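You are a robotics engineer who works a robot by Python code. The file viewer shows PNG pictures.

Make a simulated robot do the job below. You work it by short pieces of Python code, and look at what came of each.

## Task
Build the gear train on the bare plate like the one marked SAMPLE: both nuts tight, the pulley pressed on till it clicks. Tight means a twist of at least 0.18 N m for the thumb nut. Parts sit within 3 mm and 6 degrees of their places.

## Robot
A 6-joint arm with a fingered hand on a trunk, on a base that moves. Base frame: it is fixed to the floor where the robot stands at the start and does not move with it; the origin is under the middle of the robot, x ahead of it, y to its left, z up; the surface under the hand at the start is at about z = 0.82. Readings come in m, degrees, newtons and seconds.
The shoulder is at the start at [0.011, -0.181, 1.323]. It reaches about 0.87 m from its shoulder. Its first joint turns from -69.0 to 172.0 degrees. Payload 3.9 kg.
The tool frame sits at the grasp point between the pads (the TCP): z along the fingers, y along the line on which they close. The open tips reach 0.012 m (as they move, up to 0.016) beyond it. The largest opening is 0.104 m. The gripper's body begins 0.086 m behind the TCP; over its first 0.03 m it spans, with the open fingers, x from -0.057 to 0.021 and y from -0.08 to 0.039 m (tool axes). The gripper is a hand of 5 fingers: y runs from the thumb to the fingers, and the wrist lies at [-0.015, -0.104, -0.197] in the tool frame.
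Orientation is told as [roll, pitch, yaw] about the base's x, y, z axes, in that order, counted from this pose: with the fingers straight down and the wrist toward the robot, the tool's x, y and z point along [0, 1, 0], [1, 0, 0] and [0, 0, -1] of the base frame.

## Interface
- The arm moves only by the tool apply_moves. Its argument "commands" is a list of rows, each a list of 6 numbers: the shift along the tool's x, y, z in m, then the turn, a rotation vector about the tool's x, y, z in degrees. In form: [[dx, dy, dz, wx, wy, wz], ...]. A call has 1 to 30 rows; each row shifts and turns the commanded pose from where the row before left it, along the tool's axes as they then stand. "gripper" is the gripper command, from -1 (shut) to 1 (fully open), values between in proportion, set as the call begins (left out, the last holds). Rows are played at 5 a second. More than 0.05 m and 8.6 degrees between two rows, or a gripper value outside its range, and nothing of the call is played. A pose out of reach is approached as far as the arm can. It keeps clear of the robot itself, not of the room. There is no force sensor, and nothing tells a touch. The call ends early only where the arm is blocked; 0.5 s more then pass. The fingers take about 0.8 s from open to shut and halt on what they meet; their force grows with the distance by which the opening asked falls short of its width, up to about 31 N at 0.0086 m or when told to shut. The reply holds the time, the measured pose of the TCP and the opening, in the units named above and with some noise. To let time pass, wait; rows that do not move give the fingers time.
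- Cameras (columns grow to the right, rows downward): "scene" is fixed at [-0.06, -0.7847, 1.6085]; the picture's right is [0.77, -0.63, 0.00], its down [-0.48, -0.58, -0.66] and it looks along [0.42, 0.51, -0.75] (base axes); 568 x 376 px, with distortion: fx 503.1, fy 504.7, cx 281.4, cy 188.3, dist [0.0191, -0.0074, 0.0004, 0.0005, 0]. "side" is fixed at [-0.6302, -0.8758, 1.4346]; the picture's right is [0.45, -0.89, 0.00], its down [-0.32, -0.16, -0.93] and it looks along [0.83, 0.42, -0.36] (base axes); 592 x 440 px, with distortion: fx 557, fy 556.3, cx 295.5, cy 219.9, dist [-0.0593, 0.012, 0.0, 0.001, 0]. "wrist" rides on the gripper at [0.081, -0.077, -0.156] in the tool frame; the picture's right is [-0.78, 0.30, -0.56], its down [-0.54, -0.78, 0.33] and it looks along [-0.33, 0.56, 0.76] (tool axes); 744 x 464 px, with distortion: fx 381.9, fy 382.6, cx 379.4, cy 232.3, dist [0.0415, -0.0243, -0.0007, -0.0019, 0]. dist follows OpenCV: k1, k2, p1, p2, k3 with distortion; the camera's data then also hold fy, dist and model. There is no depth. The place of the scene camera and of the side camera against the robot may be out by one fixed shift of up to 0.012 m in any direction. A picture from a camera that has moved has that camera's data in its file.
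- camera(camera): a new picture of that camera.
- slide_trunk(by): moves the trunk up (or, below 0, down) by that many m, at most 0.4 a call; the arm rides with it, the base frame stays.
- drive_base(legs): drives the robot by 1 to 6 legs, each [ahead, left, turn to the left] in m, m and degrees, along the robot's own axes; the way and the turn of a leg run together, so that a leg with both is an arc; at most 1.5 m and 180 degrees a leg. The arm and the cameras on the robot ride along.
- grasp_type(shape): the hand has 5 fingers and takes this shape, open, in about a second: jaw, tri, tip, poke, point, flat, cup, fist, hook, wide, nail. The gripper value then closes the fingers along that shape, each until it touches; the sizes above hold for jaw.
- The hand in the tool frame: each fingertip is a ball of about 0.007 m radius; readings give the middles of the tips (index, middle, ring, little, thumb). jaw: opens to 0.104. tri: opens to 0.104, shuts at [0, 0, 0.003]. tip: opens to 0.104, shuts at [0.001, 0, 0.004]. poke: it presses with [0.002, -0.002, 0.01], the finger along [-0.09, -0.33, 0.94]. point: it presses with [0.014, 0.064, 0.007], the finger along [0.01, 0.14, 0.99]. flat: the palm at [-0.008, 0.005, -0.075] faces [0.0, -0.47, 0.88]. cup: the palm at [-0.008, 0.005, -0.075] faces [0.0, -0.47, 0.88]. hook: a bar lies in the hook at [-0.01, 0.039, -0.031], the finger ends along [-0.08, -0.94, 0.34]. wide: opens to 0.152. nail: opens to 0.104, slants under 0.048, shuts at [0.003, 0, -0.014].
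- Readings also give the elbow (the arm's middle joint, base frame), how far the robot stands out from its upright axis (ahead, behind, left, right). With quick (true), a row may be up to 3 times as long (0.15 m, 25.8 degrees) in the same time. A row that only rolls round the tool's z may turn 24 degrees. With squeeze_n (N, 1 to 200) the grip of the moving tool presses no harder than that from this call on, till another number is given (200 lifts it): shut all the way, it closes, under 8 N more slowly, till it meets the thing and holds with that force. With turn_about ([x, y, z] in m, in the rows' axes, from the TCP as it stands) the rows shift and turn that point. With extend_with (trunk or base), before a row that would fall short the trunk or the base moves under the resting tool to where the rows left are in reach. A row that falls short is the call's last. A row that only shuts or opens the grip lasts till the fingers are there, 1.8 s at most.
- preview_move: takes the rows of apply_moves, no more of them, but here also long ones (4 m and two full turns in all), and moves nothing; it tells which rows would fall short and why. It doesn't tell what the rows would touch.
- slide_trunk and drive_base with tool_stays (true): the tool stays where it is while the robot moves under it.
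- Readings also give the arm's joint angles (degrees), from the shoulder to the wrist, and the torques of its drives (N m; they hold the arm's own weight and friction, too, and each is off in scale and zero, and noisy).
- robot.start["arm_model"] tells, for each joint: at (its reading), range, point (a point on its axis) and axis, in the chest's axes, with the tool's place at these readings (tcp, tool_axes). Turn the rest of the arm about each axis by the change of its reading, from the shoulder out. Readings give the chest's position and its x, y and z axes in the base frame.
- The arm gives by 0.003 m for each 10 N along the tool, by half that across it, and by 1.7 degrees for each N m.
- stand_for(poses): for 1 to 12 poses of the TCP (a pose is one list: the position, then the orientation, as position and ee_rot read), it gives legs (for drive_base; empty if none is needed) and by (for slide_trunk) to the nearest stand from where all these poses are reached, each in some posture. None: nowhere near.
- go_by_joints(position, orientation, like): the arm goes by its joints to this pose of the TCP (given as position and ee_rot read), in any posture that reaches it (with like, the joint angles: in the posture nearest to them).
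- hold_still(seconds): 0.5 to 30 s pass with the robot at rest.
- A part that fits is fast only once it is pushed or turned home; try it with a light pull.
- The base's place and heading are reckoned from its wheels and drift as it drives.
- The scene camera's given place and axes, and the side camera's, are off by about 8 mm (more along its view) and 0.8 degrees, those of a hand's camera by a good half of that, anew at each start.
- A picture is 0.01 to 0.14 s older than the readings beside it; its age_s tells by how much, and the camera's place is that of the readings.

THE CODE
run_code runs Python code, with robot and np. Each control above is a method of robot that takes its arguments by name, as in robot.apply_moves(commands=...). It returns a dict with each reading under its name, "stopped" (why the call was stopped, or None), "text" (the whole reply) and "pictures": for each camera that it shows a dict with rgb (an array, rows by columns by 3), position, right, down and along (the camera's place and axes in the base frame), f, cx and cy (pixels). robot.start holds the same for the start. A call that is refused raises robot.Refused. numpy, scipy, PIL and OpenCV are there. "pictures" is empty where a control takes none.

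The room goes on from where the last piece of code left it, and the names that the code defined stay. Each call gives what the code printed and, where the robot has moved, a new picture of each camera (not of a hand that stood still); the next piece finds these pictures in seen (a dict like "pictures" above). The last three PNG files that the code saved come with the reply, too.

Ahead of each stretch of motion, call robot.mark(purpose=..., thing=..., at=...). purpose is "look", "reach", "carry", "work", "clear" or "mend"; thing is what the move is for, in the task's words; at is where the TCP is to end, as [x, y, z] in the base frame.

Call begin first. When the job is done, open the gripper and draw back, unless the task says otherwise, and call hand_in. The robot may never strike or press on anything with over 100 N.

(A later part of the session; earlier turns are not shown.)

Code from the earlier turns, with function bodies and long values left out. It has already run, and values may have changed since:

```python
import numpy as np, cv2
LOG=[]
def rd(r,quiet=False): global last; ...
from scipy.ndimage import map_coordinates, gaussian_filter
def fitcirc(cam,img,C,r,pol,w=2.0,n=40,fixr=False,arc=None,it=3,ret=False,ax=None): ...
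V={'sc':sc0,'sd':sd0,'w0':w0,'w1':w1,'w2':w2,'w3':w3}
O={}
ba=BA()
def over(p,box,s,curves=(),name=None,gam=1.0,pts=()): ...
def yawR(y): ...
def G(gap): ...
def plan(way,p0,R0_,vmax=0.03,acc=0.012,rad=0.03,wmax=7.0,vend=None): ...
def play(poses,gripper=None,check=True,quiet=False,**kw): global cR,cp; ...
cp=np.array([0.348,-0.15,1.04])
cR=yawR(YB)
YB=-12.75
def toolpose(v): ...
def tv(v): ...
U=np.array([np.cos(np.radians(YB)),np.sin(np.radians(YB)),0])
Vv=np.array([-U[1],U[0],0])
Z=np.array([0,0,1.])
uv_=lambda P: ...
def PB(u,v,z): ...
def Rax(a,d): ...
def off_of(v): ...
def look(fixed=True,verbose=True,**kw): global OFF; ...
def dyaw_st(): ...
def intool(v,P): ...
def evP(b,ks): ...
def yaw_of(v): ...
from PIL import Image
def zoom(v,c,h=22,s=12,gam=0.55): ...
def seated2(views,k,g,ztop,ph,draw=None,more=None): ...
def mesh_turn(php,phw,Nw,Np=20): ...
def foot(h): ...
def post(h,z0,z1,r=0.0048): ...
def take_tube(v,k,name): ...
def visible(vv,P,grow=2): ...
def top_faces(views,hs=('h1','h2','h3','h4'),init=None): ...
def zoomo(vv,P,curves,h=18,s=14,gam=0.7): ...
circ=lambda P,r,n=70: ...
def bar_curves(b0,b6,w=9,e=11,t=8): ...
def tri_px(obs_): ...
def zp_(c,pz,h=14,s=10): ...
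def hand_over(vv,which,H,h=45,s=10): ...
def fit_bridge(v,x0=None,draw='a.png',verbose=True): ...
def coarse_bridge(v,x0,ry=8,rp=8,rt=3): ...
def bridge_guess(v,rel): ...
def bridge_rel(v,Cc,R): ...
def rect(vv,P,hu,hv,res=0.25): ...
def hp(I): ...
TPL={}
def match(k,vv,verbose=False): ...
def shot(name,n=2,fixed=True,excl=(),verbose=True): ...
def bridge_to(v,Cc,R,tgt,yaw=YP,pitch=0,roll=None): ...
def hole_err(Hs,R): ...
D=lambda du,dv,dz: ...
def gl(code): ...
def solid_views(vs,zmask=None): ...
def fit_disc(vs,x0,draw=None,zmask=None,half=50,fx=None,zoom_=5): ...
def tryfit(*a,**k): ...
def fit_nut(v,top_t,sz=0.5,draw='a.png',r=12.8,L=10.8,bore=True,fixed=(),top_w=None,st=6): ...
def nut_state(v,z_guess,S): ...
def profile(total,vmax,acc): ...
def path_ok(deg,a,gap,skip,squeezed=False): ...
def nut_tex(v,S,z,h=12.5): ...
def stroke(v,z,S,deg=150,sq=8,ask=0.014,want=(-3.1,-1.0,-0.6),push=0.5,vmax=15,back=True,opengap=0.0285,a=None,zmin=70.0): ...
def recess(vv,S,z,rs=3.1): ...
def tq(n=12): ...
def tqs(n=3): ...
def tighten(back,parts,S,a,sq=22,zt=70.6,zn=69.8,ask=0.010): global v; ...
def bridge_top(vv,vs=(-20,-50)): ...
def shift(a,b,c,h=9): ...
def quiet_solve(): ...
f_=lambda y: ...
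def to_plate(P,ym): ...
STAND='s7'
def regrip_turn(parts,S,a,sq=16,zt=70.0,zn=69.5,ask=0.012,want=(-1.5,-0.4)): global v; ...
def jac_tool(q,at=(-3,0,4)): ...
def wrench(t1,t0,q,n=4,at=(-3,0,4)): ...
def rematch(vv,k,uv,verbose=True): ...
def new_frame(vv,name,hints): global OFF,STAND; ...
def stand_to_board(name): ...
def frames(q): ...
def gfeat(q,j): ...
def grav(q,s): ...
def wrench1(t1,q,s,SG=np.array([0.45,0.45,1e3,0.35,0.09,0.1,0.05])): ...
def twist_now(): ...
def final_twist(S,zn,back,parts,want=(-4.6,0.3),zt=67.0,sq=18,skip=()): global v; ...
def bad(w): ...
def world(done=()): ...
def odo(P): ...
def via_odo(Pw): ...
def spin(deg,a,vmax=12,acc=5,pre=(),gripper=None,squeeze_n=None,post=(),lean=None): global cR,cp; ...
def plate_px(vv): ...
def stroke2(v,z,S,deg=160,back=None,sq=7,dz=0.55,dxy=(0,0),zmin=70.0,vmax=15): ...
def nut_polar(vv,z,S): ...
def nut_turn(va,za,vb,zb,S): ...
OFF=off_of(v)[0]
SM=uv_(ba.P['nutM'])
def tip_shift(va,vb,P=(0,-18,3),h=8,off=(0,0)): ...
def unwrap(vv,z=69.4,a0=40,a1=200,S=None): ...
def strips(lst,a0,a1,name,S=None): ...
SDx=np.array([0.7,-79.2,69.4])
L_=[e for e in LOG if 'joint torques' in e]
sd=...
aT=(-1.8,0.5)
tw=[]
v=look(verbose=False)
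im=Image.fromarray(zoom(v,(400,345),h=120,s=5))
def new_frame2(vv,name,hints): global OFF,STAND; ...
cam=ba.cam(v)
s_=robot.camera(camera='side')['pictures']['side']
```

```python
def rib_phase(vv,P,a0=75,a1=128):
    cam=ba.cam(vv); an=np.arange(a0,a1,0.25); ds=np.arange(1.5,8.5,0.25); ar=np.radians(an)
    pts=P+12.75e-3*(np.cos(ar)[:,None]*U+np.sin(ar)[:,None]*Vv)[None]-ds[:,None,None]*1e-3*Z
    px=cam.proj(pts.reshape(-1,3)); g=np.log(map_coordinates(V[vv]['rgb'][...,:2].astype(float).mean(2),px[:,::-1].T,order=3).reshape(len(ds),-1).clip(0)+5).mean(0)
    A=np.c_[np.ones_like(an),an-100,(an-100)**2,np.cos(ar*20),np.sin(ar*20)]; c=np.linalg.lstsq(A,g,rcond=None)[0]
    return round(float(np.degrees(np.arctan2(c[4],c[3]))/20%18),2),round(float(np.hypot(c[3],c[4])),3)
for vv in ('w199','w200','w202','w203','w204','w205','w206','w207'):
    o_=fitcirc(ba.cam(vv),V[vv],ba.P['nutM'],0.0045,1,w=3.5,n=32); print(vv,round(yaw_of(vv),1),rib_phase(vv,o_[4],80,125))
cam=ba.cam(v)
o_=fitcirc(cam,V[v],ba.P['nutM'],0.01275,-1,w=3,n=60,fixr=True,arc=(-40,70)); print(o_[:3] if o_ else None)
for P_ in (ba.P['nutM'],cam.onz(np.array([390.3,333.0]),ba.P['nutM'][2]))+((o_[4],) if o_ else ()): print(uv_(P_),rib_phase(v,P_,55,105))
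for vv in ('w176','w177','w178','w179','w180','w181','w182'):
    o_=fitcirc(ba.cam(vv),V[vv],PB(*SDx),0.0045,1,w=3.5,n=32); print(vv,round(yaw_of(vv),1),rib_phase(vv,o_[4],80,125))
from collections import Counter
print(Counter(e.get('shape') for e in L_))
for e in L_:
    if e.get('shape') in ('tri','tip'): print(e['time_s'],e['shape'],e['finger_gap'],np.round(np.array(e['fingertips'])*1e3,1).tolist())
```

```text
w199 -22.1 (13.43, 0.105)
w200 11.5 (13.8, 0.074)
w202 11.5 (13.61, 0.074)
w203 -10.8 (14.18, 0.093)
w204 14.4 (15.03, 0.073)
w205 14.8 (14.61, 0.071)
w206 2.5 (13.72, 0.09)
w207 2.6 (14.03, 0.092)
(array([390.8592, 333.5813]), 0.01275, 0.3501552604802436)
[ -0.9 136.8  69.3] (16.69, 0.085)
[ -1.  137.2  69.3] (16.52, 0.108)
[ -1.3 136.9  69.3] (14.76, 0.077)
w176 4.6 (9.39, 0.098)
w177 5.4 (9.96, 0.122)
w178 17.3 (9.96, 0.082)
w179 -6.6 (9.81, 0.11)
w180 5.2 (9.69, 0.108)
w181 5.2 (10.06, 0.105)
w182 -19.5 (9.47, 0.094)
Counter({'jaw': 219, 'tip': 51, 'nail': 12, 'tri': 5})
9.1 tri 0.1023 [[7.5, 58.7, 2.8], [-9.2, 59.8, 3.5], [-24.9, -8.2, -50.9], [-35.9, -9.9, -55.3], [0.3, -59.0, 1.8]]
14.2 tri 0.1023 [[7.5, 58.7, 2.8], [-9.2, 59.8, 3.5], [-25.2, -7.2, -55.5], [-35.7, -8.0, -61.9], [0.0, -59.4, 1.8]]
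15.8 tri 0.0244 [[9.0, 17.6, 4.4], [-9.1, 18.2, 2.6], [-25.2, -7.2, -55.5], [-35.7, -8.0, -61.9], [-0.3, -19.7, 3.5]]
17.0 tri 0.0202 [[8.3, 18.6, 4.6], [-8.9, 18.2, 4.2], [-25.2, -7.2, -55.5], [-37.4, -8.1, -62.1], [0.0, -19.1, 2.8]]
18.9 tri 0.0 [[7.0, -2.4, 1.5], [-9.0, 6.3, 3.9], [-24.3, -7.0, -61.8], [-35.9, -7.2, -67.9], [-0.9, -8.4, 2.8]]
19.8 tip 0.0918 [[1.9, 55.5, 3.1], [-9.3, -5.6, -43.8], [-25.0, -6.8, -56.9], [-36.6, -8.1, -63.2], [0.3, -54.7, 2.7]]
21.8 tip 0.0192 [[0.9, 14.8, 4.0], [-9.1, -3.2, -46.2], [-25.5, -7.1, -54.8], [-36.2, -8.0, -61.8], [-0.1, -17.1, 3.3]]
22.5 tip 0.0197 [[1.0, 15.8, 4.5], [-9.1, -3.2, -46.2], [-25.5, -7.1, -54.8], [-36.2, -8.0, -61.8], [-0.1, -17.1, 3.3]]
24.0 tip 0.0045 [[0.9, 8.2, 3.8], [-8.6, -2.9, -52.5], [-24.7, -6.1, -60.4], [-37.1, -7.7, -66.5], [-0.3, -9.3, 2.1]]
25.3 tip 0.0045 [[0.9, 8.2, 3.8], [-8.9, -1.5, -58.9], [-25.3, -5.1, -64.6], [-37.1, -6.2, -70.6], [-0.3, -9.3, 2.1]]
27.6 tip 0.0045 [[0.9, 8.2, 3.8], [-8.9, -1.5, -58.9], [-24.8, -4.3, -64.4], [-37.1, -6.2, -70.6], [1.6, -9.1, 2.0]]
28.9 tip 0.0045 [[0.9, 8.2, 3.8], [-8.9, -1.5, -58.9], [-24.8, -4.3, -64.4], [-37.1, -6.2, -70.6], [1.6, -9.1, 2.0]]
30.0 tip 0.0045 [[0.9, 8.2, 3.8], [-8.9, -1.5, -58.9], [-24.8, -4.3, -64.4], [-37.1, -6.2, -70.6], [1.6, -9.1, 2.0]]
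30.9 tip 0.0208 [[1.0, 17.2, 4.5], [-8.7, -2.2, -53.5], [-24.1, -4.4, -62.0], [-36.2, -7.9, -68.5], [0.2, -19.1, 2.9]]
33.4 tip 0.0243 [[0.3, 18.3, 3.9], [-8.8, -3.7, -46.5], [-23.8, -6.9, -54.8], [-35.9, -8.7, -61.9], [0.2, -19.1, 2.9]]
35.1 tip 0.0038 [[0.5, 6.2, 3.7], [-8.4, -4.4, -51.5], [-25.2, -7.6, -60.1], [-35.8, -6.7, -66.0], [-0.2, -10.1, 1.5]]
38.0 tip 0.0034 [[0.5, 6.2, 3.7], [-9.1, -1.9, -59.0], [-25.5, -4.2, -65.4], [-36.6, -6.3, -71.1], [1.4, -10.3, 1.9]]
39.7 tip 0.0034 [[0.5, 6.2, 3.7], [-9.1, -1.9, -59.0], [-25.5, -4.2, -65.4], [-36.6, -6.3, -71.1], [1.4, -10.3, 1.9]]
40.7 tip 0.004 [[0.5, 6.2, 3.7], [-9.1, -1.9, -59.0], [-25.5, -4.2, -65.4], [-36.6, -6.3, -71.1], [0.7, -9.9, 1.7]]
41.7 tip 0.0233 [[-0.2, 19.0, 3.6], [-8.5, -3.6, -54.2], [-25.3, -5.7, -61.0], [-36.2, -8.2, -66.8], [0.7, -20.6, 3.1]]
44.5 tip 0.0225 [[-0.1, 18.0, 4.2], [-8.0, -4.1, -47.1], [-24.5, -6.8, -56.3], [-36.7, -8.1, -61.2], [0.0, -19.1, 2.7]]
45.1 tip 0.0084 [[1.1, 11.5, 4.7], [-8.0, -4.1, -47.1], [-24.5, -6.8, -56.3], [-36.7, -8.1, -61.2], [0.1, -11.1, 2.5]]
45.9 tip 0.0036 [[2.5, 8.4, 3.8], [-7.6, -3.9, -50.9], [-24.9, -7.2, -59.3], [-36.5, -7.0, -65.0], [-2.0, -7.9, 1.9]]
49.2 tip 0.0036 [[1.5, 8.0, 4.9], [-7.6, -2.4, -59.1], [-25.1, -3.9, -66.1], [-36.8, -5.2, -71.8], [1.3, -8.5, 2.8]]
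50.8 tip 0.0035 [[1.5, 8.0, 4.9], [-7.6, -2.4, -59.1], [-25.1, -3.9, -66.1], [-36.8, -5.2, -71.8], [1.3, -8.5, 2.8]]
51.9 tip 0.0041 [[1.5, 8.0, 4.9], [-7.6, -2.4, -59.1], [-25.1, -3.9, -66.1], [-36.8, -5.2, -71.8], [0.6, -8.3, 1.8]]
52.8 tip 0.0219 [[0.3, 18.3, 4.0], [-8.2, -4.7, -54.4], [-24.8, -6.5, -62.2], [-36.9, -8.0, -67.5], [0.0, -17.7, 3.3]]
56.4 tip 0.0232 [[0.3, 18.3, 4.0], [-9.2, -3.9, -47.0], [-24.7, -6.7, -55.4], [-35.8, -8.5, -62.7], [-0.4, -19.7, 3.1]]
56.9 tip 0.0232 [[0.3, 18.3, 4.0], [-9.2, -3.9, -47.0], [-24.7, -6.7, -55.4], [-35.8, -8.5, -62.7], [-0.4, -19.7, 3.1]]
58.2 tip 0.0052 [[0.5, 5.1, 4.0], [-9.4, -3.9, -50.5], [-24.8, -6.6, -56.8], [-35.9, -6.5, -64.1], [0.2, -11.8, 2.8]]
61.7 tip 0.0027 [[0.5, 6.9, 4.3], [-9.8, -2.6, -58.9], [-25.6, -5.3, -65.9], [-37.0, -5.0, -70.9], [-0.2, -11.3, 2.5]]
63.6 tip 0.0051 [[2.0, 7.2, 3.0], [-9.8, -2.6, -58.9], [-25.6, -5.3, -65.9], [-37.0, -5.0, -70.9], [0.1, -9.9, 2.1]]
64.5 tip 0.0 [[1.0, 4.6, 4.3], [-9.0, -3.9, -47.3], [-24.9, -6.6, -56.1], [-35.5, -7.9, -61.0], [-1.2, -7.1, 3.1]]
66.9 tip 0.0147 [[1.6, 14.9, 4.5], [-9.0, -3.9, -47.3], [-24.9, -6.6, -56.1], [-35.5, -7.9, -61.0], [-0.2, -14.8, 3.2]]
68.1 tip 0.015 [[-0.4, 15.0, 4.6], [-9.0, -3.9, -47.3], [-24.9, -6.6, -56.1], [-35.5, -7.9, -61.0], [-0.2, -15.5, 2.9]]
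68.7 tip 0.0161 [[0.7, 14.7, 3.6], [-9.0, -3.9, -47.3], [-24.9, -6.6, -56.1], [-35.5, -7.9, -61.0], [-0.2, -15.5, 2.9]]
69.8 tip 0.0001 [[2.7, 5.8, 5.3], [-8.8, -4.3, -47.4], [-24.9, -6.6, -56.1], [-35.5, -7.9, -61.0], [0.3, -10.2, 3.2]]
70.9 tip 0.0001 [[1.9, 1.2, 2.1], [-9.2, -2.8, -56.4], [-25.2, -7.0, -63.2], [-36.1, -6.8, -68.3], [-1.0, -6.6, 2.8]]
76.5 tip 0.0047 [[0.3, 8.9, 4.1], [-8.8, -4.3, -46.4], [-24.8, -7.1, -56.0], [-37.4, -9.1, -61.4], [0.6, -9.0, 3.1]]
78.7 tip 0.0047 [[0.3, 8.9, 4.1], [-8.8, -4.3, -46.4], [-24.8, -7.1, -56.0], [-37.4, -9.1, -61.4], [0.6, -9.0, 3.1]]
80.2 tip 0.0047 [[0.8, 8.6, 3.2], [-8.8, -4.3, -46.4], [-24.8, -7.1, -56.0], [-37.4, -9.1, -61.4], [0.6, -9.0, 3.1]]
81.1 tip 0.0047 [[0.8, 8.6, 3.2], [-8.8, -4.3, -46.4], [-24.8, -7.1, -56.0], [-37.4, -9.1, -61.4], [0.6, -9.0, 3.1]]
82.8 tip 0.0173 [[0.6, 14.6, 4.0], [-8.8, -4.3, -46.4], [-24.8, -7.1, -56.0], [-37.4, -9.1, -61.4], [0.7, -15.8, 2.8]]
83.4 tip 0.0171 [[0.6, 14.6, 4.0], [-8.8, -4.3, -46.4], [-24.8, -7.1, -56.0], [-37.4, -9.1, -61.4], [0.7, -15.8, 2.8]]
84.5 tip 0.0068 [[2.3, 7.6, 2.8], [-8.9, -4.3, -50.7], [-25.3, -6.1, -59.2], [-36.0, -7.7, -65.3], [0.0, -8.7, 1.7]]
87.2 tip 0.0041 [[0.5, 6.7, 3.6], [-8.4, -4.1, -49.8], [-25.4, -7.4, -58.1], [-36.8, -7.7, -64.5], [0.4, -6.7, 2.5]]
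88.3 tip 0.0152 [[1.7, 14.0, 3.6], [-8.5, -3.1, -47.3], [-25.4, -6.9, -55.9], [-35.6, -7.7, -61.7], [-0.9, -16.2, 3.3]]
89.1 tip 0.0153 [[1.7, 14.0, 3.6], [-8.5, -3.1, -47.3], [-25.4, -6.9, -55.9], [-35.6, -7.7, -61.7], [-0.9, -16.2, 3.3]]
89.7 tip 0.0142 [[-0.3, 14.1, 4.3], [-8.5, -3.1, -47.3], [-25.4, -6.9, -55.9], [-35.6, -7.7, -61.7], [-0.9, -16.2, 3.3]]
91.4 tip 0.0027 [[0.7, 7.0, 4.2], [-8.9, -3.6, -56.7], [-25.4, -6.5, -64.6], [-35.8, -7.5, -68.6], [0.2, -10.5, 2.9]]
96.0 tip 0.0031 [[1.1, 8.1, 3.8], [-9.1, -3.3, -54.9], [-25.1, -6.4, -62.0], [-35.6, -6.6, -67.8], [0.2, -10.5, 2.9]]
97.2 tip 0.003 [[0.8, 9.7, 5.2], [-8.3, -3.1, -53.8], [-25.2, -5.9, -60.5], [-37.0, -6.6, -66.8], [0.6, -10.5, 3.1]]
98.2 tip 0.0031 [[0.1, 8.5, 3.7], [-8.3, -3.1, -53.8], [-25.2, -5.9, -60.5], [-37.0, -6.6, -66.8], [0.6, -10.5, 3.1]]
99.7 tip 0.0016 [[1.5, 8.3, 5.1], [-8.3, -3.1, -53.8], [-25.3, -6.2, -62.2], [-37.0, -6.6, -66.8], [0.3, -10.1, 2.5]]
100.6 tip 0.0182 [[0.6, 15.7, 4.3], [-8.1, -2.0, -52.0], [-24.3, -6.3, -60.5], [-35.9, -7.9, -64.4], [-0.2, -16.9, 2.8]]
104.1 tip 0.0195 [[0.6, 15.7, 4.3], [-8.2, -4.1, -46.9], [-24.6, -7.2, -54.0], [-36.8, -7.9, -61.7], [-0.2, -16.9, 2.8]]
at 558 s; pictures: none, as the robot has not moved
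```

```python
robot.mark(purpose='mend',thing='second thumb nut',at=[float(t) for t in cp])
r=rd(robot.grasp_type(shape='tri'),True); print(r['stopped'],last['shape'],last['finger_gap'],np.round(np.array(last['fingertips'])*1e3,1).tolist(),last['position'],cp); wq=twist_now()
v=look(verbose=False); z=nut_state(v,69.4,SM); print(recess(v,SM,69.4),plate_px(v),yaw_of(v))
print([(k,np.round(O[(k,w_)]-ba.cam(v).proj(ba.P[k]),2).tolist()) for k,w_ in O if w_==v])
```

```text
None tri 0.0978 [[9.3, 58.2, 3.0], [-9.1, 58.0, 3.0], [-25.6, -8.0, -51.9], [-35.6, -9.3, -57.9], [0.2, -58.9, 1.8]] [0.4055, -0.1924, 0.9189] [ 0.404  -0.1925  0.9193]
   F [ 0.1 -0.8 -0.2] twist 0.03 tips [[9.3, 58.2, 3.0], [-9.1, 58.0, 3.0], [0.2, -58.9, 1.8]]
no features
w209 tool [ 0.4214 -0.1764  0.9195] [  0.1176  -0.0945 -33.1951] read [0.4055, -0.1924, 0.9189] [-0.1, 0.0, -34.5]
off [17.4 16.1  0.2] features 1
w209 bore px [384.6 332.1] r 4.47 rms 0.25 z 70.34 miss 1.39 px in tool [ -9.5 -15.   -3.3] tool z 67.30 lag 0.22
(1.78, 75) {'LD1': [525.66, 404.89]} -20.445115904249874
[('LD1', [0.05, -0.01])]
at 559 s; pictures: scene, wrist, side
```

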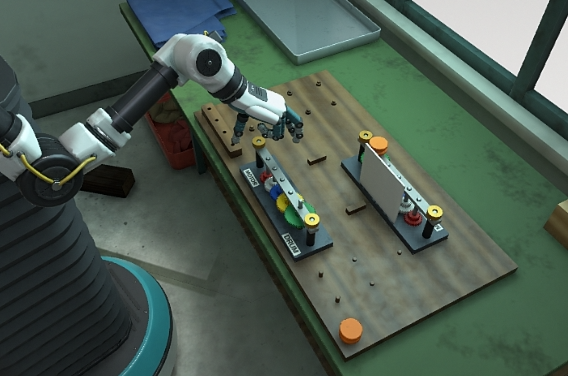

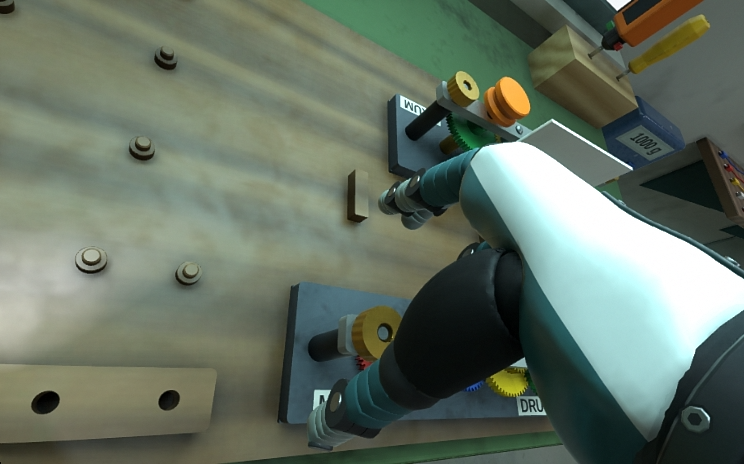

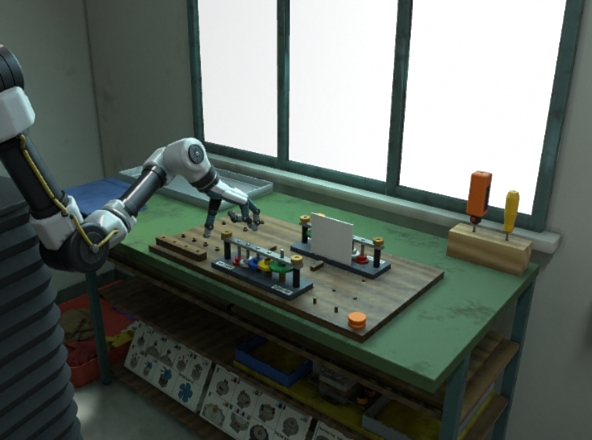

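```python
cam=ba.cam(v); o_=fitcirc(cam,V[v],ba.P['nutM'],0.0045,1,w=3.5,n=32); print(uv_(o_[4]))
tp_,tR_=toolpose(v); Rw=yawR(YB+12); pw=np.r_[o_[4][:2],0]-Rw@np.array([0.3,-0.2,0])*1e-3; pw[2]=tp_[2]
pn=cp+Rax(Z,-dyaw_st())@(pw-tp_)+np.array([0.0008,0,0]); pn[2]=cp[2]+(66.8-uv_(cp)[2])*1e-3; Rn=Rax(Z,-dyaw_st())@Rw
print((pn-cp)*1e3, dyaw_st())
poses=plan([(pn,Rn)],cp,cR,vmax=0.008,acc=0.005,wmax=8); print(len(poses))
robot.mark(purpose='mend',thing='second thumb nut',at=[float(t) for t in pn])
n1=max(2,len(poses)//2)
r=play(poses[:n1],gripper=G(0.060),quiet=True); r=play(poses[n1:]+[poses[-1]],gripper=G(0.032))
v=look(fixed=False,verbose=False); z=nut_state(v,69.4,SM); print(recess(v,SM,69.4),plate_px(v),yaw_of(v),intool(v,PB(SM[0],SM[1],69.4))); wq=twist_now()
Image.fromarray(zoom(v,(378,298),h=60,s=7)).save('a.png')
```

```text
[ -1.3 135.9  69.3]
[-17.3383  -0.5026  -0.2   ] 1.2620849172492066
6
t 561.2 p [0.3879, -0.1916, 0.9196] e [0.2, 0.0, -2.2] err mm [1.3 1.4 0.5] gap 0.0305 q [4.9, 22.0, 0.0, 109.5, 17.1, -76.3, 10.4] tq [8.18, 6.34, 0.62, 6.79, -0.8, 0.76, 0.05]
w210 tool [ 0.4027 -0.1756  0.9193] [ 0.1239  0.0822 -0.8378] read [0.3879, -0.1916, 0.9196] [0.2, 0.0, -2.2]
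off [16.  17.4  0.2] features 3
w210 bore px [378.77 292.36] r 4.60 rms 0.16 z 69.52 miss 0.10 px in tool [-0.4  1.  -2.7] tool z 67.00 lag 0.20
(1.84, 151) {'LM1': [299.47, 367.16], 'LM2': [334.35, 396.35], 'nutM': [378.77, 292.36]} 11.912198724895024 [-0.4  1.  -2.6]
   F [0.2 0.9 1.2] twist 0.07 tips [[9.3, 22.7, 3.8], [-8.8, 23.5, 3.9], [0.6, -24.2, 3.5]]
at 561 s; pictures: scene, wrist, side, a.png
```

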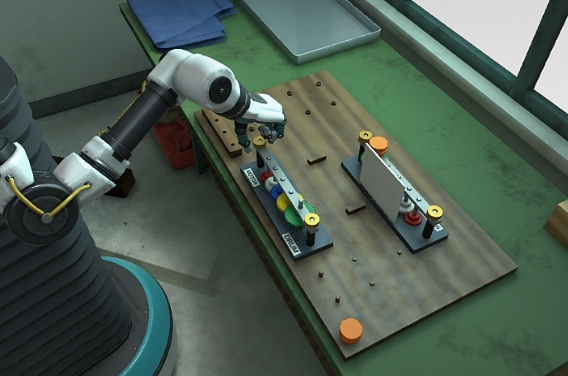

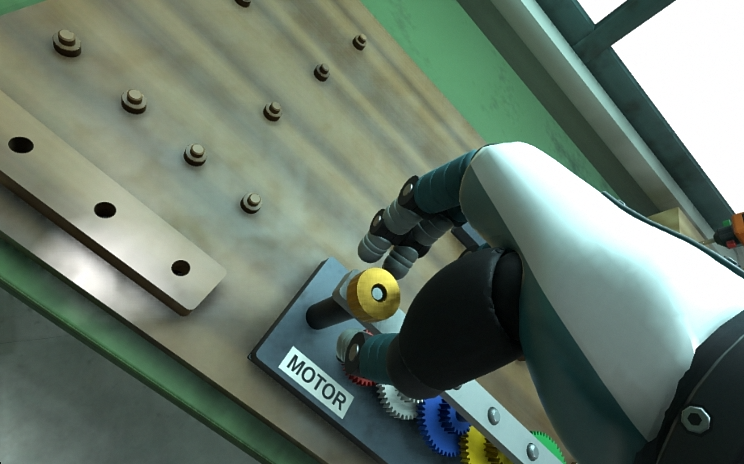

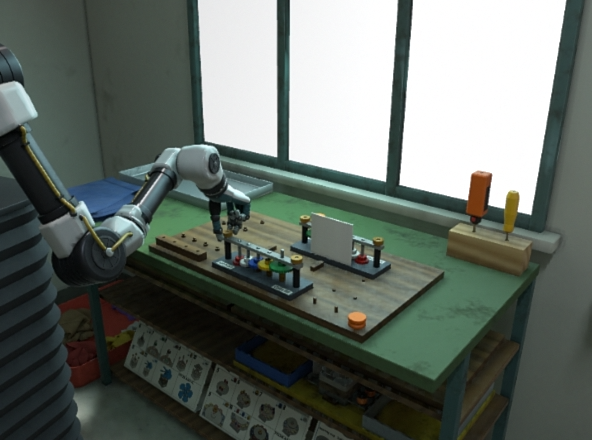

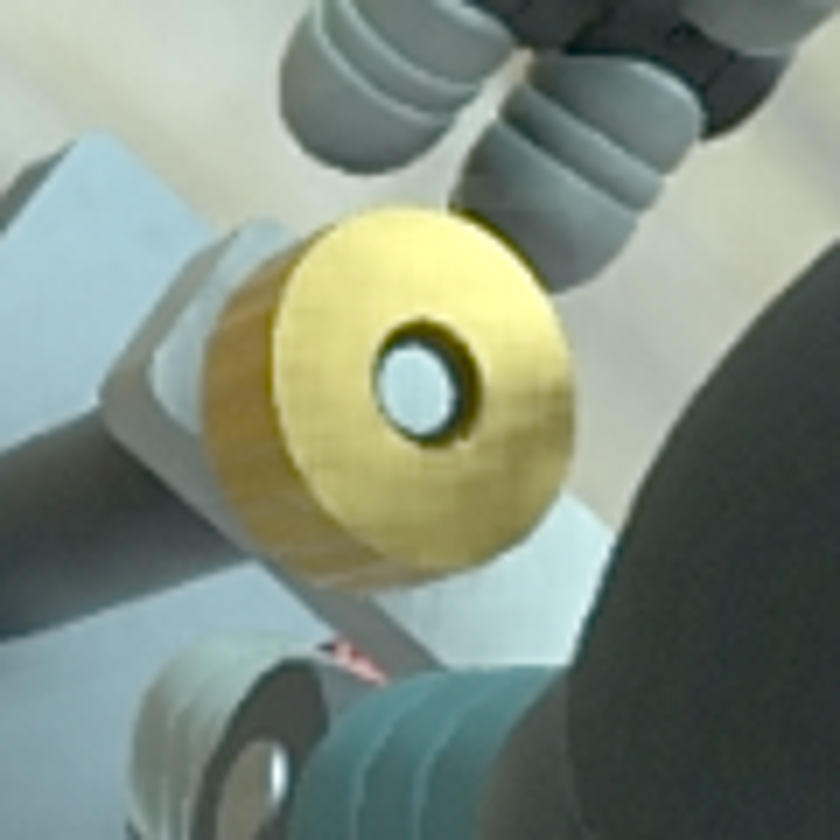

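```python
aT=(0.3,0.5)
robot.mark(purpose='work',thing='second thumb nut',at=[float(t) for t in cp])
r=spin(0,aT,pre=[(-0.9,0.4,0.3),(0,0,0),(0,0,0),(0,0,0)],gripper=G(0.014),squeeze_n=7); wq=twist_now()
v=look(fixed=False,verbose=False); z=nut_state(v,69.4,SM); print(intool(v,PB(SM[0],SM[1],69.4)))
Image.fromarray(zoom(v,(378,298),h=60,s=7)).save('a.png')
```

```text
t 562.5 rows 4 yaw 10.6 yaw err -0.19 err [2.6 0.3 0.7] gap 0.0199 tq [-1.11, 1.1, 0.0]
   F [-0.2  1.2 -1.7] twist 0.02 tips [[8.2, 17.2, 4.2], [-8.9, 15.6, 4.3], [0.0, -17.1, 2.9]]
w211 tool [ 0.403  -0.177   0.9185] [ 0.166   0.1426 -0.7874] read [0.3896, -0.1936, 0.9195] [0.2, 0.1, -2.2]
off [16.  16.9 -0.3] features 3
w211 bore px [377.22 291.44] r 4.58 rms 0.14 z 69.48 miss 0.16 px in tool [ 0.9  0.6 -3.4] tool z 66.20 lag -0.32
[ 0.9  0.6 -3.4]
at 562 s; pictures: scene, wrist, side, a.png
```

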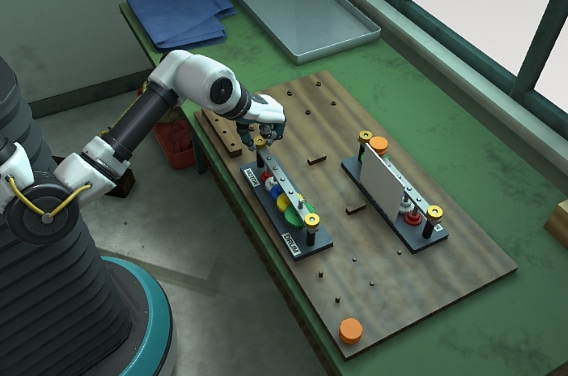

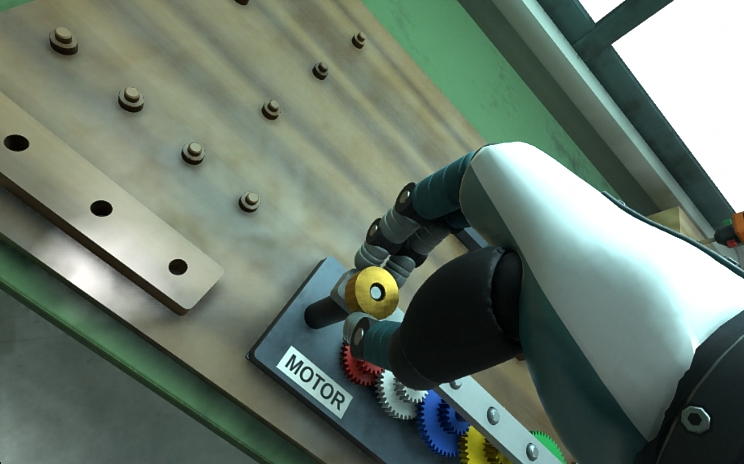

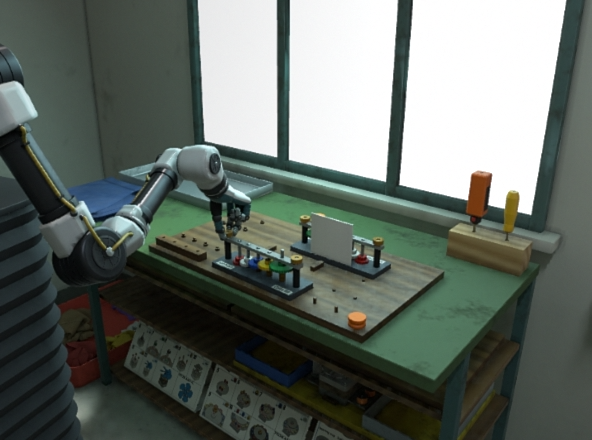

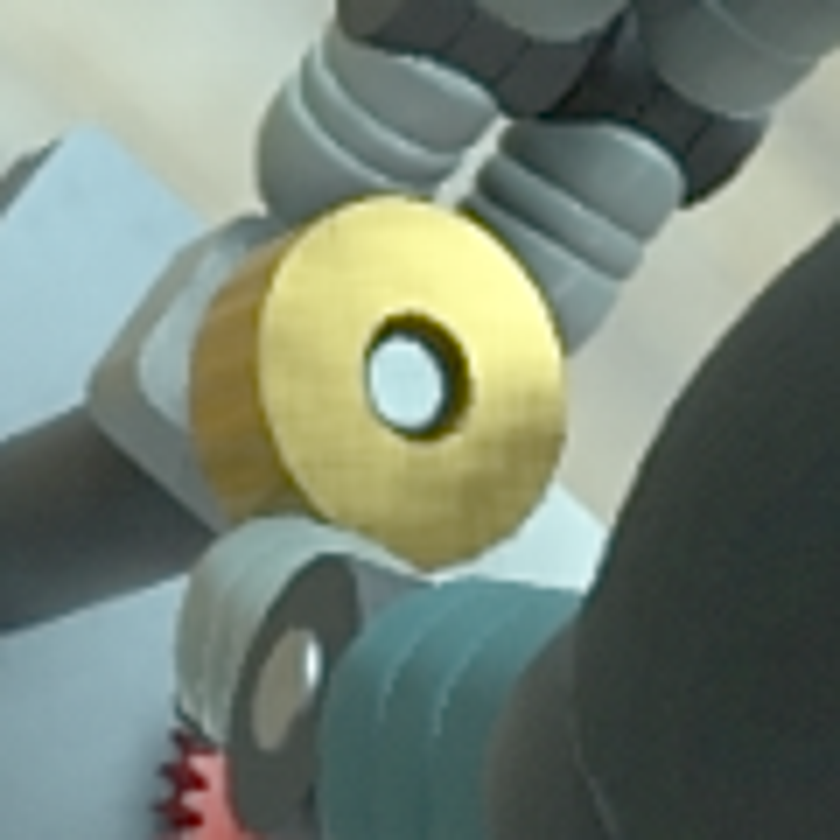

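```python
aT=(0.5,0.6); tw=[]
robot.mark(purpose='work',thing='second thumb nut',at=[float(t) for t in cp-0.0012*Z])
r=spin(0,aT,pre=[(0,0,1.2),(0,0,0)],gripper=-1,squeeze_n=26); wq=twist_now()
ft=np.array(last['fingertips'])*1e3
if ft[4,0]<2.5 and ft[0,1]>11 and ft[1,1]>10:
  for dg in (8,7,6,5):
    r=spin(dg,aT,vmax=8,acc=8); wq=twist_now(); tw.append(round(float(wq[5]),2)); ft=np.array(last['fingertips'])*1e3
    if r['stopped'] or ft[4,0]>2.0 or ft[4,0]<-5.5 or ft[0,1]<10.5 or ft[4,2]<0.8 or (len(tw)>=2 and wq[5]>=0.33) or np.linalg.norm(wq[:2])>8: break
r=spin(0,aT,pre=[(0,0,0),(0,0,-1.2),(0,0,0)],gripper=G(0.032)); print(tw); wq=twist_now()
v=look(verbose=False); z=nut_state(v,69.4,SM); print(recess(v,SM,69.4),plate_px(v),yaw_of(v))
Image.fromarray(zoom(v,(378,298),h=60,s=7)).save('a.png')
```

```text
t 563.3 rows 2 yaw 10.6 yaw err -0.19 err [1.  0.1 0.2] gap 0.0166 tq [-0.96, 0.65, -0.04]
   F [-0.6  0.9  1.7] twist 0.01 tips [[9.2, 16.4, 4.5], [-9.9, 15.4, 3.3], [-2.0, -15.9, 2.9]]
t 564.0 rows 1 yaw 2.2 yaw err -0.49 err [ 1.5  2.5 -0.8] gap 0.0156 tq [-1.06, 0.63, -0.09]
   F [-1.2  0.6  0.2] twist -0.08 tips [[8.8, 15.3, 3.8], [-11.5, 15.9, 3.9], [-3.2, -15.8, 2.0]]
t 564.7 rows 1 yaw -4.6 yaw err -0.39 err [ 1.4  2.3 -1. ] gap 0.0152 tq [-1.26, 0.37, -0.05]
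   F [-1.7 -0.   0.5] twist 0.03 tips [[10.5, 15.2, 3.9], [-9.3, 16.7, 3.5], [-4.7, -14.7, 3.0]]
t 565.4 rows 1 yaw -10.1 yaw err 0.11 err [ 1.2  1.9 -1. ] gap 0.0152 tq [-1.33, 0.3, 0.05]
   F [-2.   1.1  1.8] twist 0.16 tips [[10.2, 14.9, 3.4], [-9.3, 16.7, 3.5], [-4.7, -14.7, 3.0]]
t 566.0 rows 1 yaw -15.1 yaw err 0.21 err [ 1.6  2.3 -0.8] gap 0.0152 tq [-1.81, 0.1, 0.06]
   F [-3.4 -0.1  0.6] twist 0.26 tips [[9.4, 14.9, 3.1], [-9.3, 16.7, 3.5], [-4.7, -14.7, 3.0]]
t 567.5 rows 3 yaw -15.4 yaw err -0.19 err [1.1 1.5 0.9] gap 0.0332 tq [-0.99, 0.57, 0.04]
[-0.08, 0.03, 0.16, 0.26]
   F [ 0.6 -0.7 -0.2] twist 0.05 tips [[9.3, 22.8, 3.5], [-8.6, 23.1, 3.6], [0.4, -24.0, 2.2]]
no features
w212 tool [ 0.4026 -0.1754  0.9198] [  0.1133   0.1724 -26.6826] read [0.388, -0.1921, 0.9197] [0.2, 0.1, -28.2]
off [15.7 18.2  1. ] features 2
w212 bore px [376.64 290.39] r 4.58 rms 0.21 z 68.96 miss 1.67 px in tool [-0.1  1.3 -1.6] tool z 67.50 lag 0.98
(1.86, 120) {'LM1': [319.7, 368.18], 'LD1': [519.92, 408.26]} -13.932640056930829
at 568 s; pictures: scene, wrist, side, a.png
```

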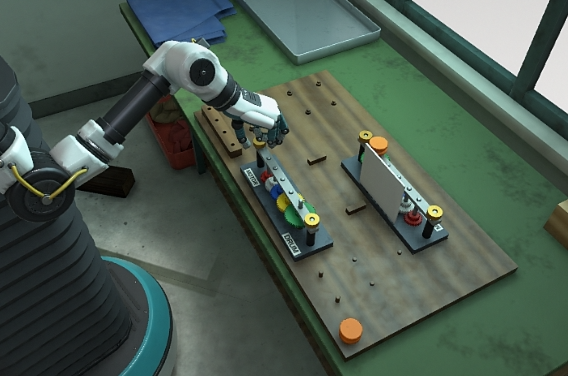

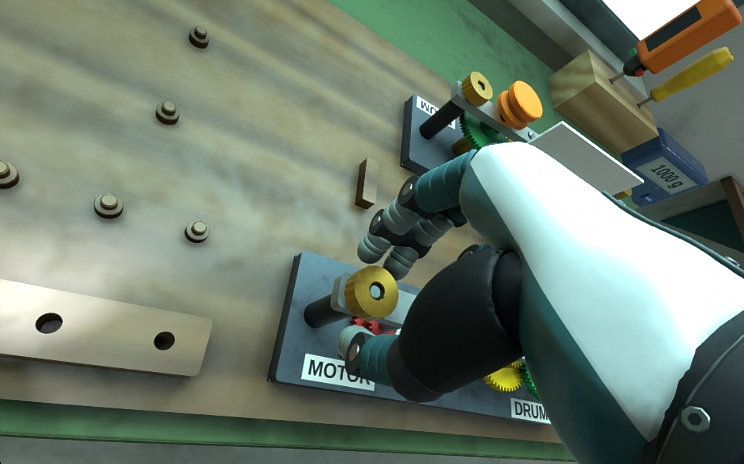

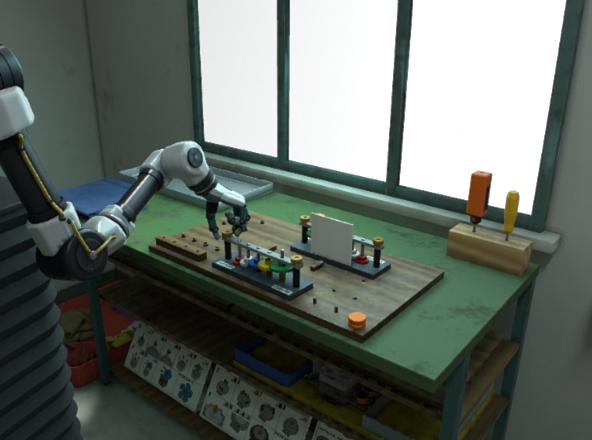

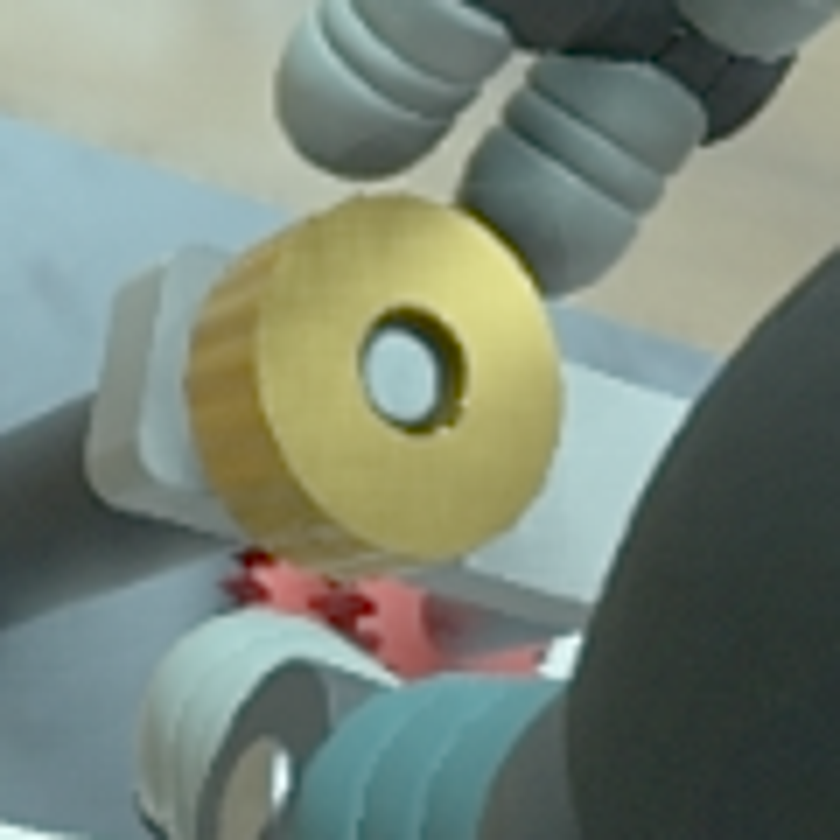

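```python
np.set_printoptions(linewidth=200,suppress=True)
L_=[e for e in LOG if 'joint torques' in e]
q=np.array(L_[-2]['joint angles']); print(np.round(jac_tool(q),3))
print('fric',np.round((grav(q,np.ones(7))-grav(q,-np.ones(7)))/2,3))
for i,e in enumerate(L_):
    if 446<e['time_s']<454 or e['time_s']>541:
        q=np.array(e['joint angles']); dq=q-np.array(L_[i-1]['joint angles']); s=np.sign(dq); wq,sd=wrench1(e['joint torques'],q,s)
        print(e['time_s'],e['finger_gap'],'res',np.round(np.array(e['joint torques'])-grav(q,s),2)[[0,1,3,4,5,6]],'dq',np.round(dq,1)[[0,1,3,4,5,6]],'w',np.round(wq,2))
```

```text
[[ 0.197  0.359 -0.452 -0.877  0.48  -0.001]
 [-0.413  0.205 -0.152 -0.477 -0.871  0.121]
 [ 0.     0.     0.     0.     0.     0.   ]
 [ 0.116  0.058 -0.378 -0.871  0.449 -0.199]
 [ 0.193 -0.073  0.096  0.491  0.778 -0.392]
 [ 0.111  0.171 -0.095 -0.868  0.397 -0.299]
 [ 0.038  0.01  -0.007 -0.     0.602  0.799]]
fric [-0.071  0.174  0.     0.03  -0.024  0.009  0.01 ]
446.1 0.0292 res [-0.04  0.27 -0.13  0.06  0.08  0.04] dq [ -1.2   5.9  -1.2  12.7   5.2 -12.5] w [ 0.08  0.51  0.35 -0.    0.01  0.04]
447.4 0.0203 res [ 0.68 -0.27  0.14 -0.2   0.16 -0.04] dq [0.  0.  0.  0.  0.  0.1] w [-0.5   1.06 -0.15  0.   -0.01 -0.03]
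448.4 0.0204 res [-1.55 -1.22 -1.42  0.31 -0.28 -0.07] dq [ 0.2 -0.5 -0.4 -0.3  0.  -0.5] w [-0.25  1.62  5.58  0.    0.01 -0.04]
448.7 0.0204 res [-1.23 -2.19 -1.75  0.29 -0.28 -0.02] dq [0.1 0.  0.  0.  0.  0. ] w [-0.44  2.89  7.14  0.01 -0.01  0.04]
449.5 0.0161 res [-0.46 -0.65 -1.32  0.12  0.32 -0.03] dq [-0.2  0.   0.   0.   0.1  0.1] w [-0.88  4.89  5.78  0.    0.01 -0.01]
450.1 0.0154 res [ 0.05 -0.82 -2.05  0.09  0.16 -0.03] dq [ 0.2 -2.4  0.9 -6.5 -2.4  7.4] w [-1.24  5.33  6.64  0.02  0.01  0.02]
450.6 0.0154 res [ 1.09  0.13 -1.46 -0.5   0.48  0.09] dq [ 0.9 -2.6  0.3 -5.5 -3.1  5.9] w [-2.03  6.42  3.74  0.   -0.    0.17]
451.4 0.0151 res [ 0.66  1.61 -3.5  -1.01 -0.13  0.04] dq [ 0.9 -2.8  0.2 -5.7 -3.   5.3] w [-5.57  7.19  5.33  0.02  0.01  0.28]
452.1 0.0148 res [-0.24  2.09 -2.58 -0.77 -0.11  0.21] dq [ 1.2 -2.6 -0.1 -4.6 -3.   4.8] w [-3.98  5.69  3.81  0.01  0.02  0.4 ]
453.3 0.0312 res [-0.01  0.1   0.21  0.04  0.09 -0.05] dq [ 0.1 -0.4 -0.2 -0.8 -0.4  0.2] w [ 0.25 -0.04 -0.21 -0.    0.   -0.08]
541.4 0.0289 res [ 0.21 -0.8  -0.03 -0.03  0.06  0.01] dq [ -4.1  12.2   5.3  29.5   6.4 -26.2] w [ 0.2   0.42  0.18 -0.   -0.02  0.02]
542.7 0.0198 res [ 1.02  0.54  0.47 -0.19  0.15  0.05] dq [-0.2  0.5  0.   0.4  0.2  0.2] w [-0.34  0.11 -1.65  0.01  0.    0.06]
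543.7 0.0148 res [ 1.88 -0.2   0.52 -0.12  0.97 -0.02] dq [-0.2 -0.1  0.2 -0.2  0.   0. ] w [-0.14  4.86 -0.01 -0.   -0.01 -0.06]
544.3 0.0147 res [ 2.22  0.81 -0.   -0.44  0.74  0.1 ] dq [ 0.4 -2.8 -0.4 -6.4 -1.   5.3] w [-1.12  4.59 -0.01  0.01 -0.    0.13]
545.0 0.0125 res [ 0.99  2.26 -0.58 -1.27  0.17 -0.09] dq [ 0.9 -2.7 -1.  -5.8 -1.2  4.5] w [-5.01  3.34  0.1   0.01 -0.01  0.1 ]
545.7 0.0109 res [ 0.53  1.89  0.28 -1.12  0.1   0.03] dq [ 0.4 -2.2 -0.7 -5.3 -0.7  4.3] w [-3.79  1.87 -1.4  -0.01 -0.01  0.19]
546.3 0.0101 res [-2.64  1.77 -4.39 -0.79 -0.36 -0.34] dq [ 1.1 -1.9 -0.8 -5.  -1.6  5.1] w [-5.98  7.46 10.09  0.   -0.03 -0.1 ]
548.2 0.0404 res [-1.52 -2.56 -0.13  0.78 -0.4   0.05] dq [-0.1 -0.1 -0.7 -0.5  0.6 -0.1] w [ 2.59 -3.99  0.57 -0.02 -0.01  0.01]
549.6 0.0288 res [ 0.39 -0.23  0.34  0.19  0.04 -0.02] dq [ -0.8  10.2   1.4  23.9   4.3 -20. ] w [ 0.87 -0.36 -0.79  0.    0.   -0.07]
551.4 0.0209 res [ 1.58 -0.6   0.69  0.08  0.66  0.07] dq [-0.1  0.1  0.   0.5  0.1 -0.4] w [ 0.91  2.76 -0.82 -0.   -0.01  0.02]
552.4 0.0192 res [-0.1   1.81 -0.02 -0.26  0.24 -0.05] dq [  0.6  -4.9  -0.9 -11.7  -1.5   9.9] w [-1.56  1.99  0.59 -0.    0.02 -0.04]
553.0 0.018 res [ 0.42  0.98 -1.07 -0.95  0.01 -0.15] dq [-0.1  0.4  0.2  0.4  0.1  0.2] w [-4.02  2.59  1.33  0.   -0.02  0.02]
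553.9 0.0154 res [ 0.05  1.83 -1.04 -0.9   0.09 -0.12] dq [-0.3 -0.1  0.  -0.1  0.2  0.1] w [-4.16  3.23  1.85  0.   -0.    0.03]
554.5 0.0151 res [-0.07  2.76 -1.34 -1.06 -0.02 -0.03] dq [ 1.  -2.8 -1.2 -6.4 -1.3  5.1] w [-4.89  4.18  2.44  0.01  0.    0.17]
555.0 0.0149 res [-0.3   3.   -1.09 -1.14 -0.13 -0.06] dq [ 0.8 -2.1 -1.2 -5.1 -1.   4.8] w [-5.14  3.95  1.86  0.01  0.    0.14]
555.6 0.0106 res [-4.63  1.21 -2.5  -0.67 -1.78 -0.35] dq [ 1.2 -1.7 -1.6 -4.7 -1.3  4.9] w [-7.16 -3.26  3.94 -0.01 -0.01 -0.01]
557.6 0.0306 res [-0.77  3.39  0.04 -1.21 -0.22 -0.21] dq [-0.1 -0.2  0.1 -0.3 -0.5  0.2] w [-5.54  2.43 -0.4  -0.    0.01 -0.05]
558.5 0.0978 res [-0.19 -0.53 -0.03  0.04 -0.1   0.01] dq [ 0.   0.2  0.1  0.  -0.1 -0.3] w [ 0.14 -0.84 -0.16 -0.   -0.01  0.03]
559.8 0.0594 res [ 0.04 -1.   -0.03  0.03 -0.    0.08] dq [ -3.6   5.9   5.   13.8   2.6 -12.2] w [ 0.63 -0.22  0.01 -0.01 -0.02  0.1 ]
561.2 0.0305 res [-0.35  0.13 -0.33  0.1   0.07  0.07] dq [ -3.2   7.9   3.3  16.4   3.2 -11.6] w [ 0.17  0.9   1.21 -0.    0.01  0.07]
562.5 0.0199 res [ 1.17  0.12  0.74 -0.21  0.41  0.02] dq [ 0.1  0.2 -0.3  0.2  0.2 -0.1] w [-0.22  1.21 -1.65 -0.   -0.01  0.02]
563.3 0.0166 res [-0.35 -0.31 -0.66 -0.08 -0.04 -0.03] dq [-0.2  0.   0.   0.   0.2  0. ] w [-0.65  0.89  1.73  0.   -0.01  0.01]
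564.0 0.0156 res [ 0.62  1.19 -0.41 -0.13 -0.03 -0.09] dq [ 0.4 -3.6 -0.2 -7.9 -1.4  6.7] w [-1.15  0.63  0.22  0.02  0.02 -0.08]
564.7 0.0152 res [ 0.23  0.71 -0.68 -0.28 -0.27 -0.05] dq [ 0.8 -3.  -0.8 -6.6 -1.6  5. ] w [-1.65 -0.    0.5   0.02 -0.    0.03]
565.4 0.0152 res [ 0.17  1.29 -1.21 -0.31 -0.32  0.05] dq [ 0.8 -2.4 -0.9 -5.4 -1.4  4. ] w [-2.04  1.15  1.76  0.03  0.    0.16]
566.0 0.0152 res [-1.14  0.79 -0.69 -0.76 -0.5   0.06] dq [ 0.5 -1.7 -0.8 -3.9 -0.8  3.8] w [-3.43 -0.08  0.61 -0.01 -0.01  0.26]
567.5 0.0332 res [ 0.01 -1.01 -0.    0.06 -0.03  0.04] dq [ 0.3 -0.2  0.  -0.4 -0.6  0.3] w [ 0.61 -0.66 -0.2  -0.01 -0.01  0.05]
at 568 s; pictures: none, as the robot has not moved
```

```python
cam=ba.cam(v); o_=fitcirc(cam,V[v],ba.P['nutM'],0.0045,1,w=3.5,n=32); print(intool(v,o_[4]),rib_phase(v,o_[4],80,125))
robot.mark(purpose='work',thing='second thumb nut',at=[float(t) for t in cp])
r=spin(-32,aT,vmax=12,acc=6,pre=[],post=[(0.3,0,-0.3)])
v=look(fixed=False,verbose=False); z=nut_state(v,69.4,SM); print(yaw_of(v),intool(v,PB(SM[0],SM[1],69.4)),uv_(cp)); wq=twist_now()
```

```text
[ 0.6  1.6 -1.9] (5.87, 0.087)
t 569.0 rows 5 yaw 16.2 yaw err -0.49 err [ 1.1 -0.7  0.8] gap 0.0332 tq [-0.75, 0.59, -0.06]
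w213 tool [ 0.4034 -0.1776  0.9186] [0.0947 0.0344 5.1658] read [0.3881, -0.1944, 0.9199] [0.1, 0.0, 3.5]
off [16.3 16.  -0.4] features 3
w213 bore px [375.78 291.15] r 4.61 rms 0.17 z 69.36 miss 0.04 px in tool [ 1.5  0.4 -3.1] tool z 66.40 lag -0.44
17.91580754588677 [ 1.5  0.4 -3.2] [-13.2 116.1  66.8]
   F [ 0.3 -0.1  0.5] twist -0.05 tips [[9.3, 22.8, 3.5], [-8.6, 23.1, 3.6], [0.4, -24.0, 2.2]]
at 569 s; pictures: scene, wrist, side
```

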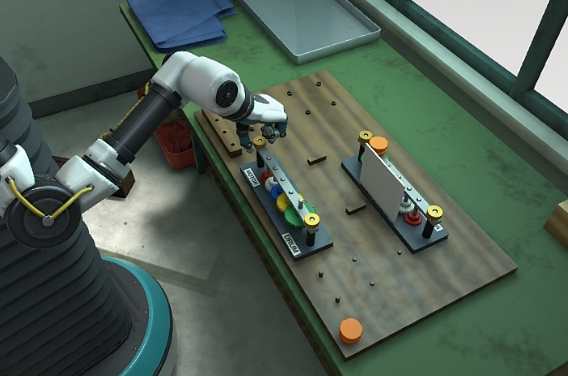

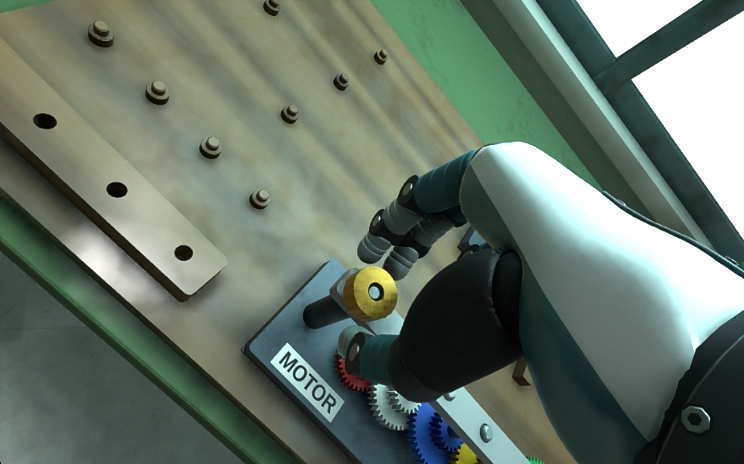

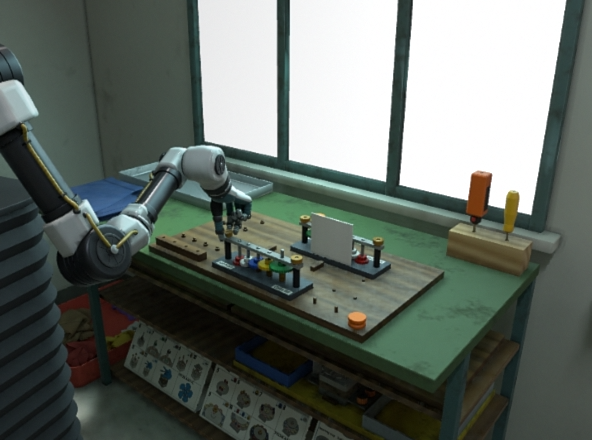

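```python
o_=fitcirc(ba.cam(v),V[v],ba.P['nutM'],0.0045,1,w=3.5,n=32); print(rib_phase(v,o_[4],85,130))
aT=(0.3,0.6); tw=[]
robot.mark(purpose='work',thing='second thumb nut',at=[float(t) for t in cp])
r=spin(0,aT,pre=[(0.5,-0.1,-0.3),(0,0,0),(0,0,0)],gripper=G(0.014),squeeze_n=7); wq=twist_now()
r=spin(5,aT,vmax=8,acc=8,pre=[(0,0,1.2)],gripper=-1,squeeze_n=200); wq=twist_now()
ft=np.array(last['fingertips'])*1e3
if ft[4,0]<2.0 and ft[0,1]>11 and ft[1,1]>10:
  for dg in (8,8,6,5,5):
    r=spin(dg,aT,vmax=8,acc=8); wq=twist_now(); tw.append(round(float(wq[5]),2)); ft=np.array(last['fingertips'])*1e3
    if r['stopped'] or ft[4,0]>1.0 or ft[4,0]<-6.8 or ft[0,1]<11 or ft[4,2]<0.8 or (len(tw)>=2 and tw[-1]>=0.34 and tw[-2]>=0.25) or np.linalg.norm(wq[:2])>7.5: break
r=spin(0,aT,pre=[(0,0,0),(0,0,-1.2),(0,0,0)],gripper=G(0.032)); print(tw); wq=twist_now()
v=look(verbose=False); z=nut_state(v,69.4,SM); print(recess(v,SM,69.4),plate_px(v),yaw_of(v))
o_=fitcirc(ba.cam(v),V[v],ba.P['nutM'],0.0045,1,w=3.5,n=32); print(rib_phase(v,o_[4],80,125))
Image.fromarray(zoom(v,(378,298),h=60,s=7)).save('a.png')
```

```text
(5.78, 0.067)
t 570.3 rows 3 yaw 16.1 yaw err -0.59 err [ 2.9 -0.2 -0.1] gap 0.0191 tq [-0.6, 0.69, 0.01]
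   F [ 0.6 -0.1 -0.5] twist -0.04 tips [[8.5, 16.7, 4.1], [-8.9, 16.6, 4.2], [-0.2, -18.5, 2.9]]
t 571.2 rows 2 yaw 11.6 yaw err -0.19 err [1.1 1.3 0.3] gap 0.0178 tq [-0.78, 0.85, -0.04]
   F [-0.3  1.3  0.8] twist -0.06 tips [[7.6, 14.6, 3.8], [-9.8, 15.8, 5.0], [-1.6, -16.0, 2.2]]
t 572.0 rows 1 yaw 3.4 yaw err -0.29 err [1.3 1.2 0.1] gap 0.0169 tq [-0.8, 0.47, -0.05]
   F [ 0.1 -0.7  0.5] twist -0.05 tips [[9.8, 13.9, 2.9], [-6.9, 15.6, 3.6], [-3.2, -16.2, 1.7]]
t 572.7 rows 1 yaw -4.4 yaw err -0.09 err [ 2.1  2.4 -0.8] gap 0.0158 tq [-1.79, 0.64, -0.01]
   F [-3.3  1.2 -0.5] twist 0.12 tips [[7.8, 14.6, 3.1], [-10.5, 15.7, 3.5], [-4.5, -15.2, 1.0]]
t 573.4 rows 1 yaw -10.4 yaw err -0.19 err [ 2.1  1.9 -0.9] gap 0.0163 tq [-2.02, 0.49, 0.1]
   F [-3.6  1.6 -0.5] twist 0.29 tips [[8.5, 15.3, 2.7], [-10.5, 15.7, 3.5], [-3.4, -14.7, 1.8]]
t 573.9 rows 1 yaw -15.1 yaw err 0.21 err [3.7 2.4 0.2] gap 0.0157 tq [-2.2, 0.38, 0.23]
   F [-4.   1.4 -1.4] twist 0.44 tips [[8.9, 14.2, 3.3], [-10.0, 16.4, 3.4], [-5.6, -16.2, 1.6]]
t 575.6 rows 3 yaw -15.6 yaw err -0.39 err [1.9 0.2 0.3] gap 0.0328 tq [-1.04, 0.52, -0.06]
[-0.05, 0.12, 0.29, 0.44]
   F [-0.2 -0.2  0. ] twist -0.06 tips [[8.9, 23.2, 4.3], [-9.5, 22.9, 4.3], [-0.6, -24.4, 3.2]]
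no features
w214 tool [ 0.4021 -0.1753  0.9205] [ -0.0455  -0.102  -26.6314] read [0.3887, -0.1926, 0.9197] [-0.1, -0.1, -28.4]
off [15.3 17.5  1.1] features 3
w214 bore px [377.42 290.99] r 4.60 rms 0.26 z 69.82 miss 0.06 px in tool [ 0.   1.7 -1.7] tool z 68.30 lag 1.13
(1.76, 137) {'LM1': [319.71, 368.55], 'LD1': [518.32, 408.12], 'LD2': [540.22, 412.48]} -13.88139935601119
(13.07, 0.097)
at 576 s; pictures: scene, wrist, side, a.png
```

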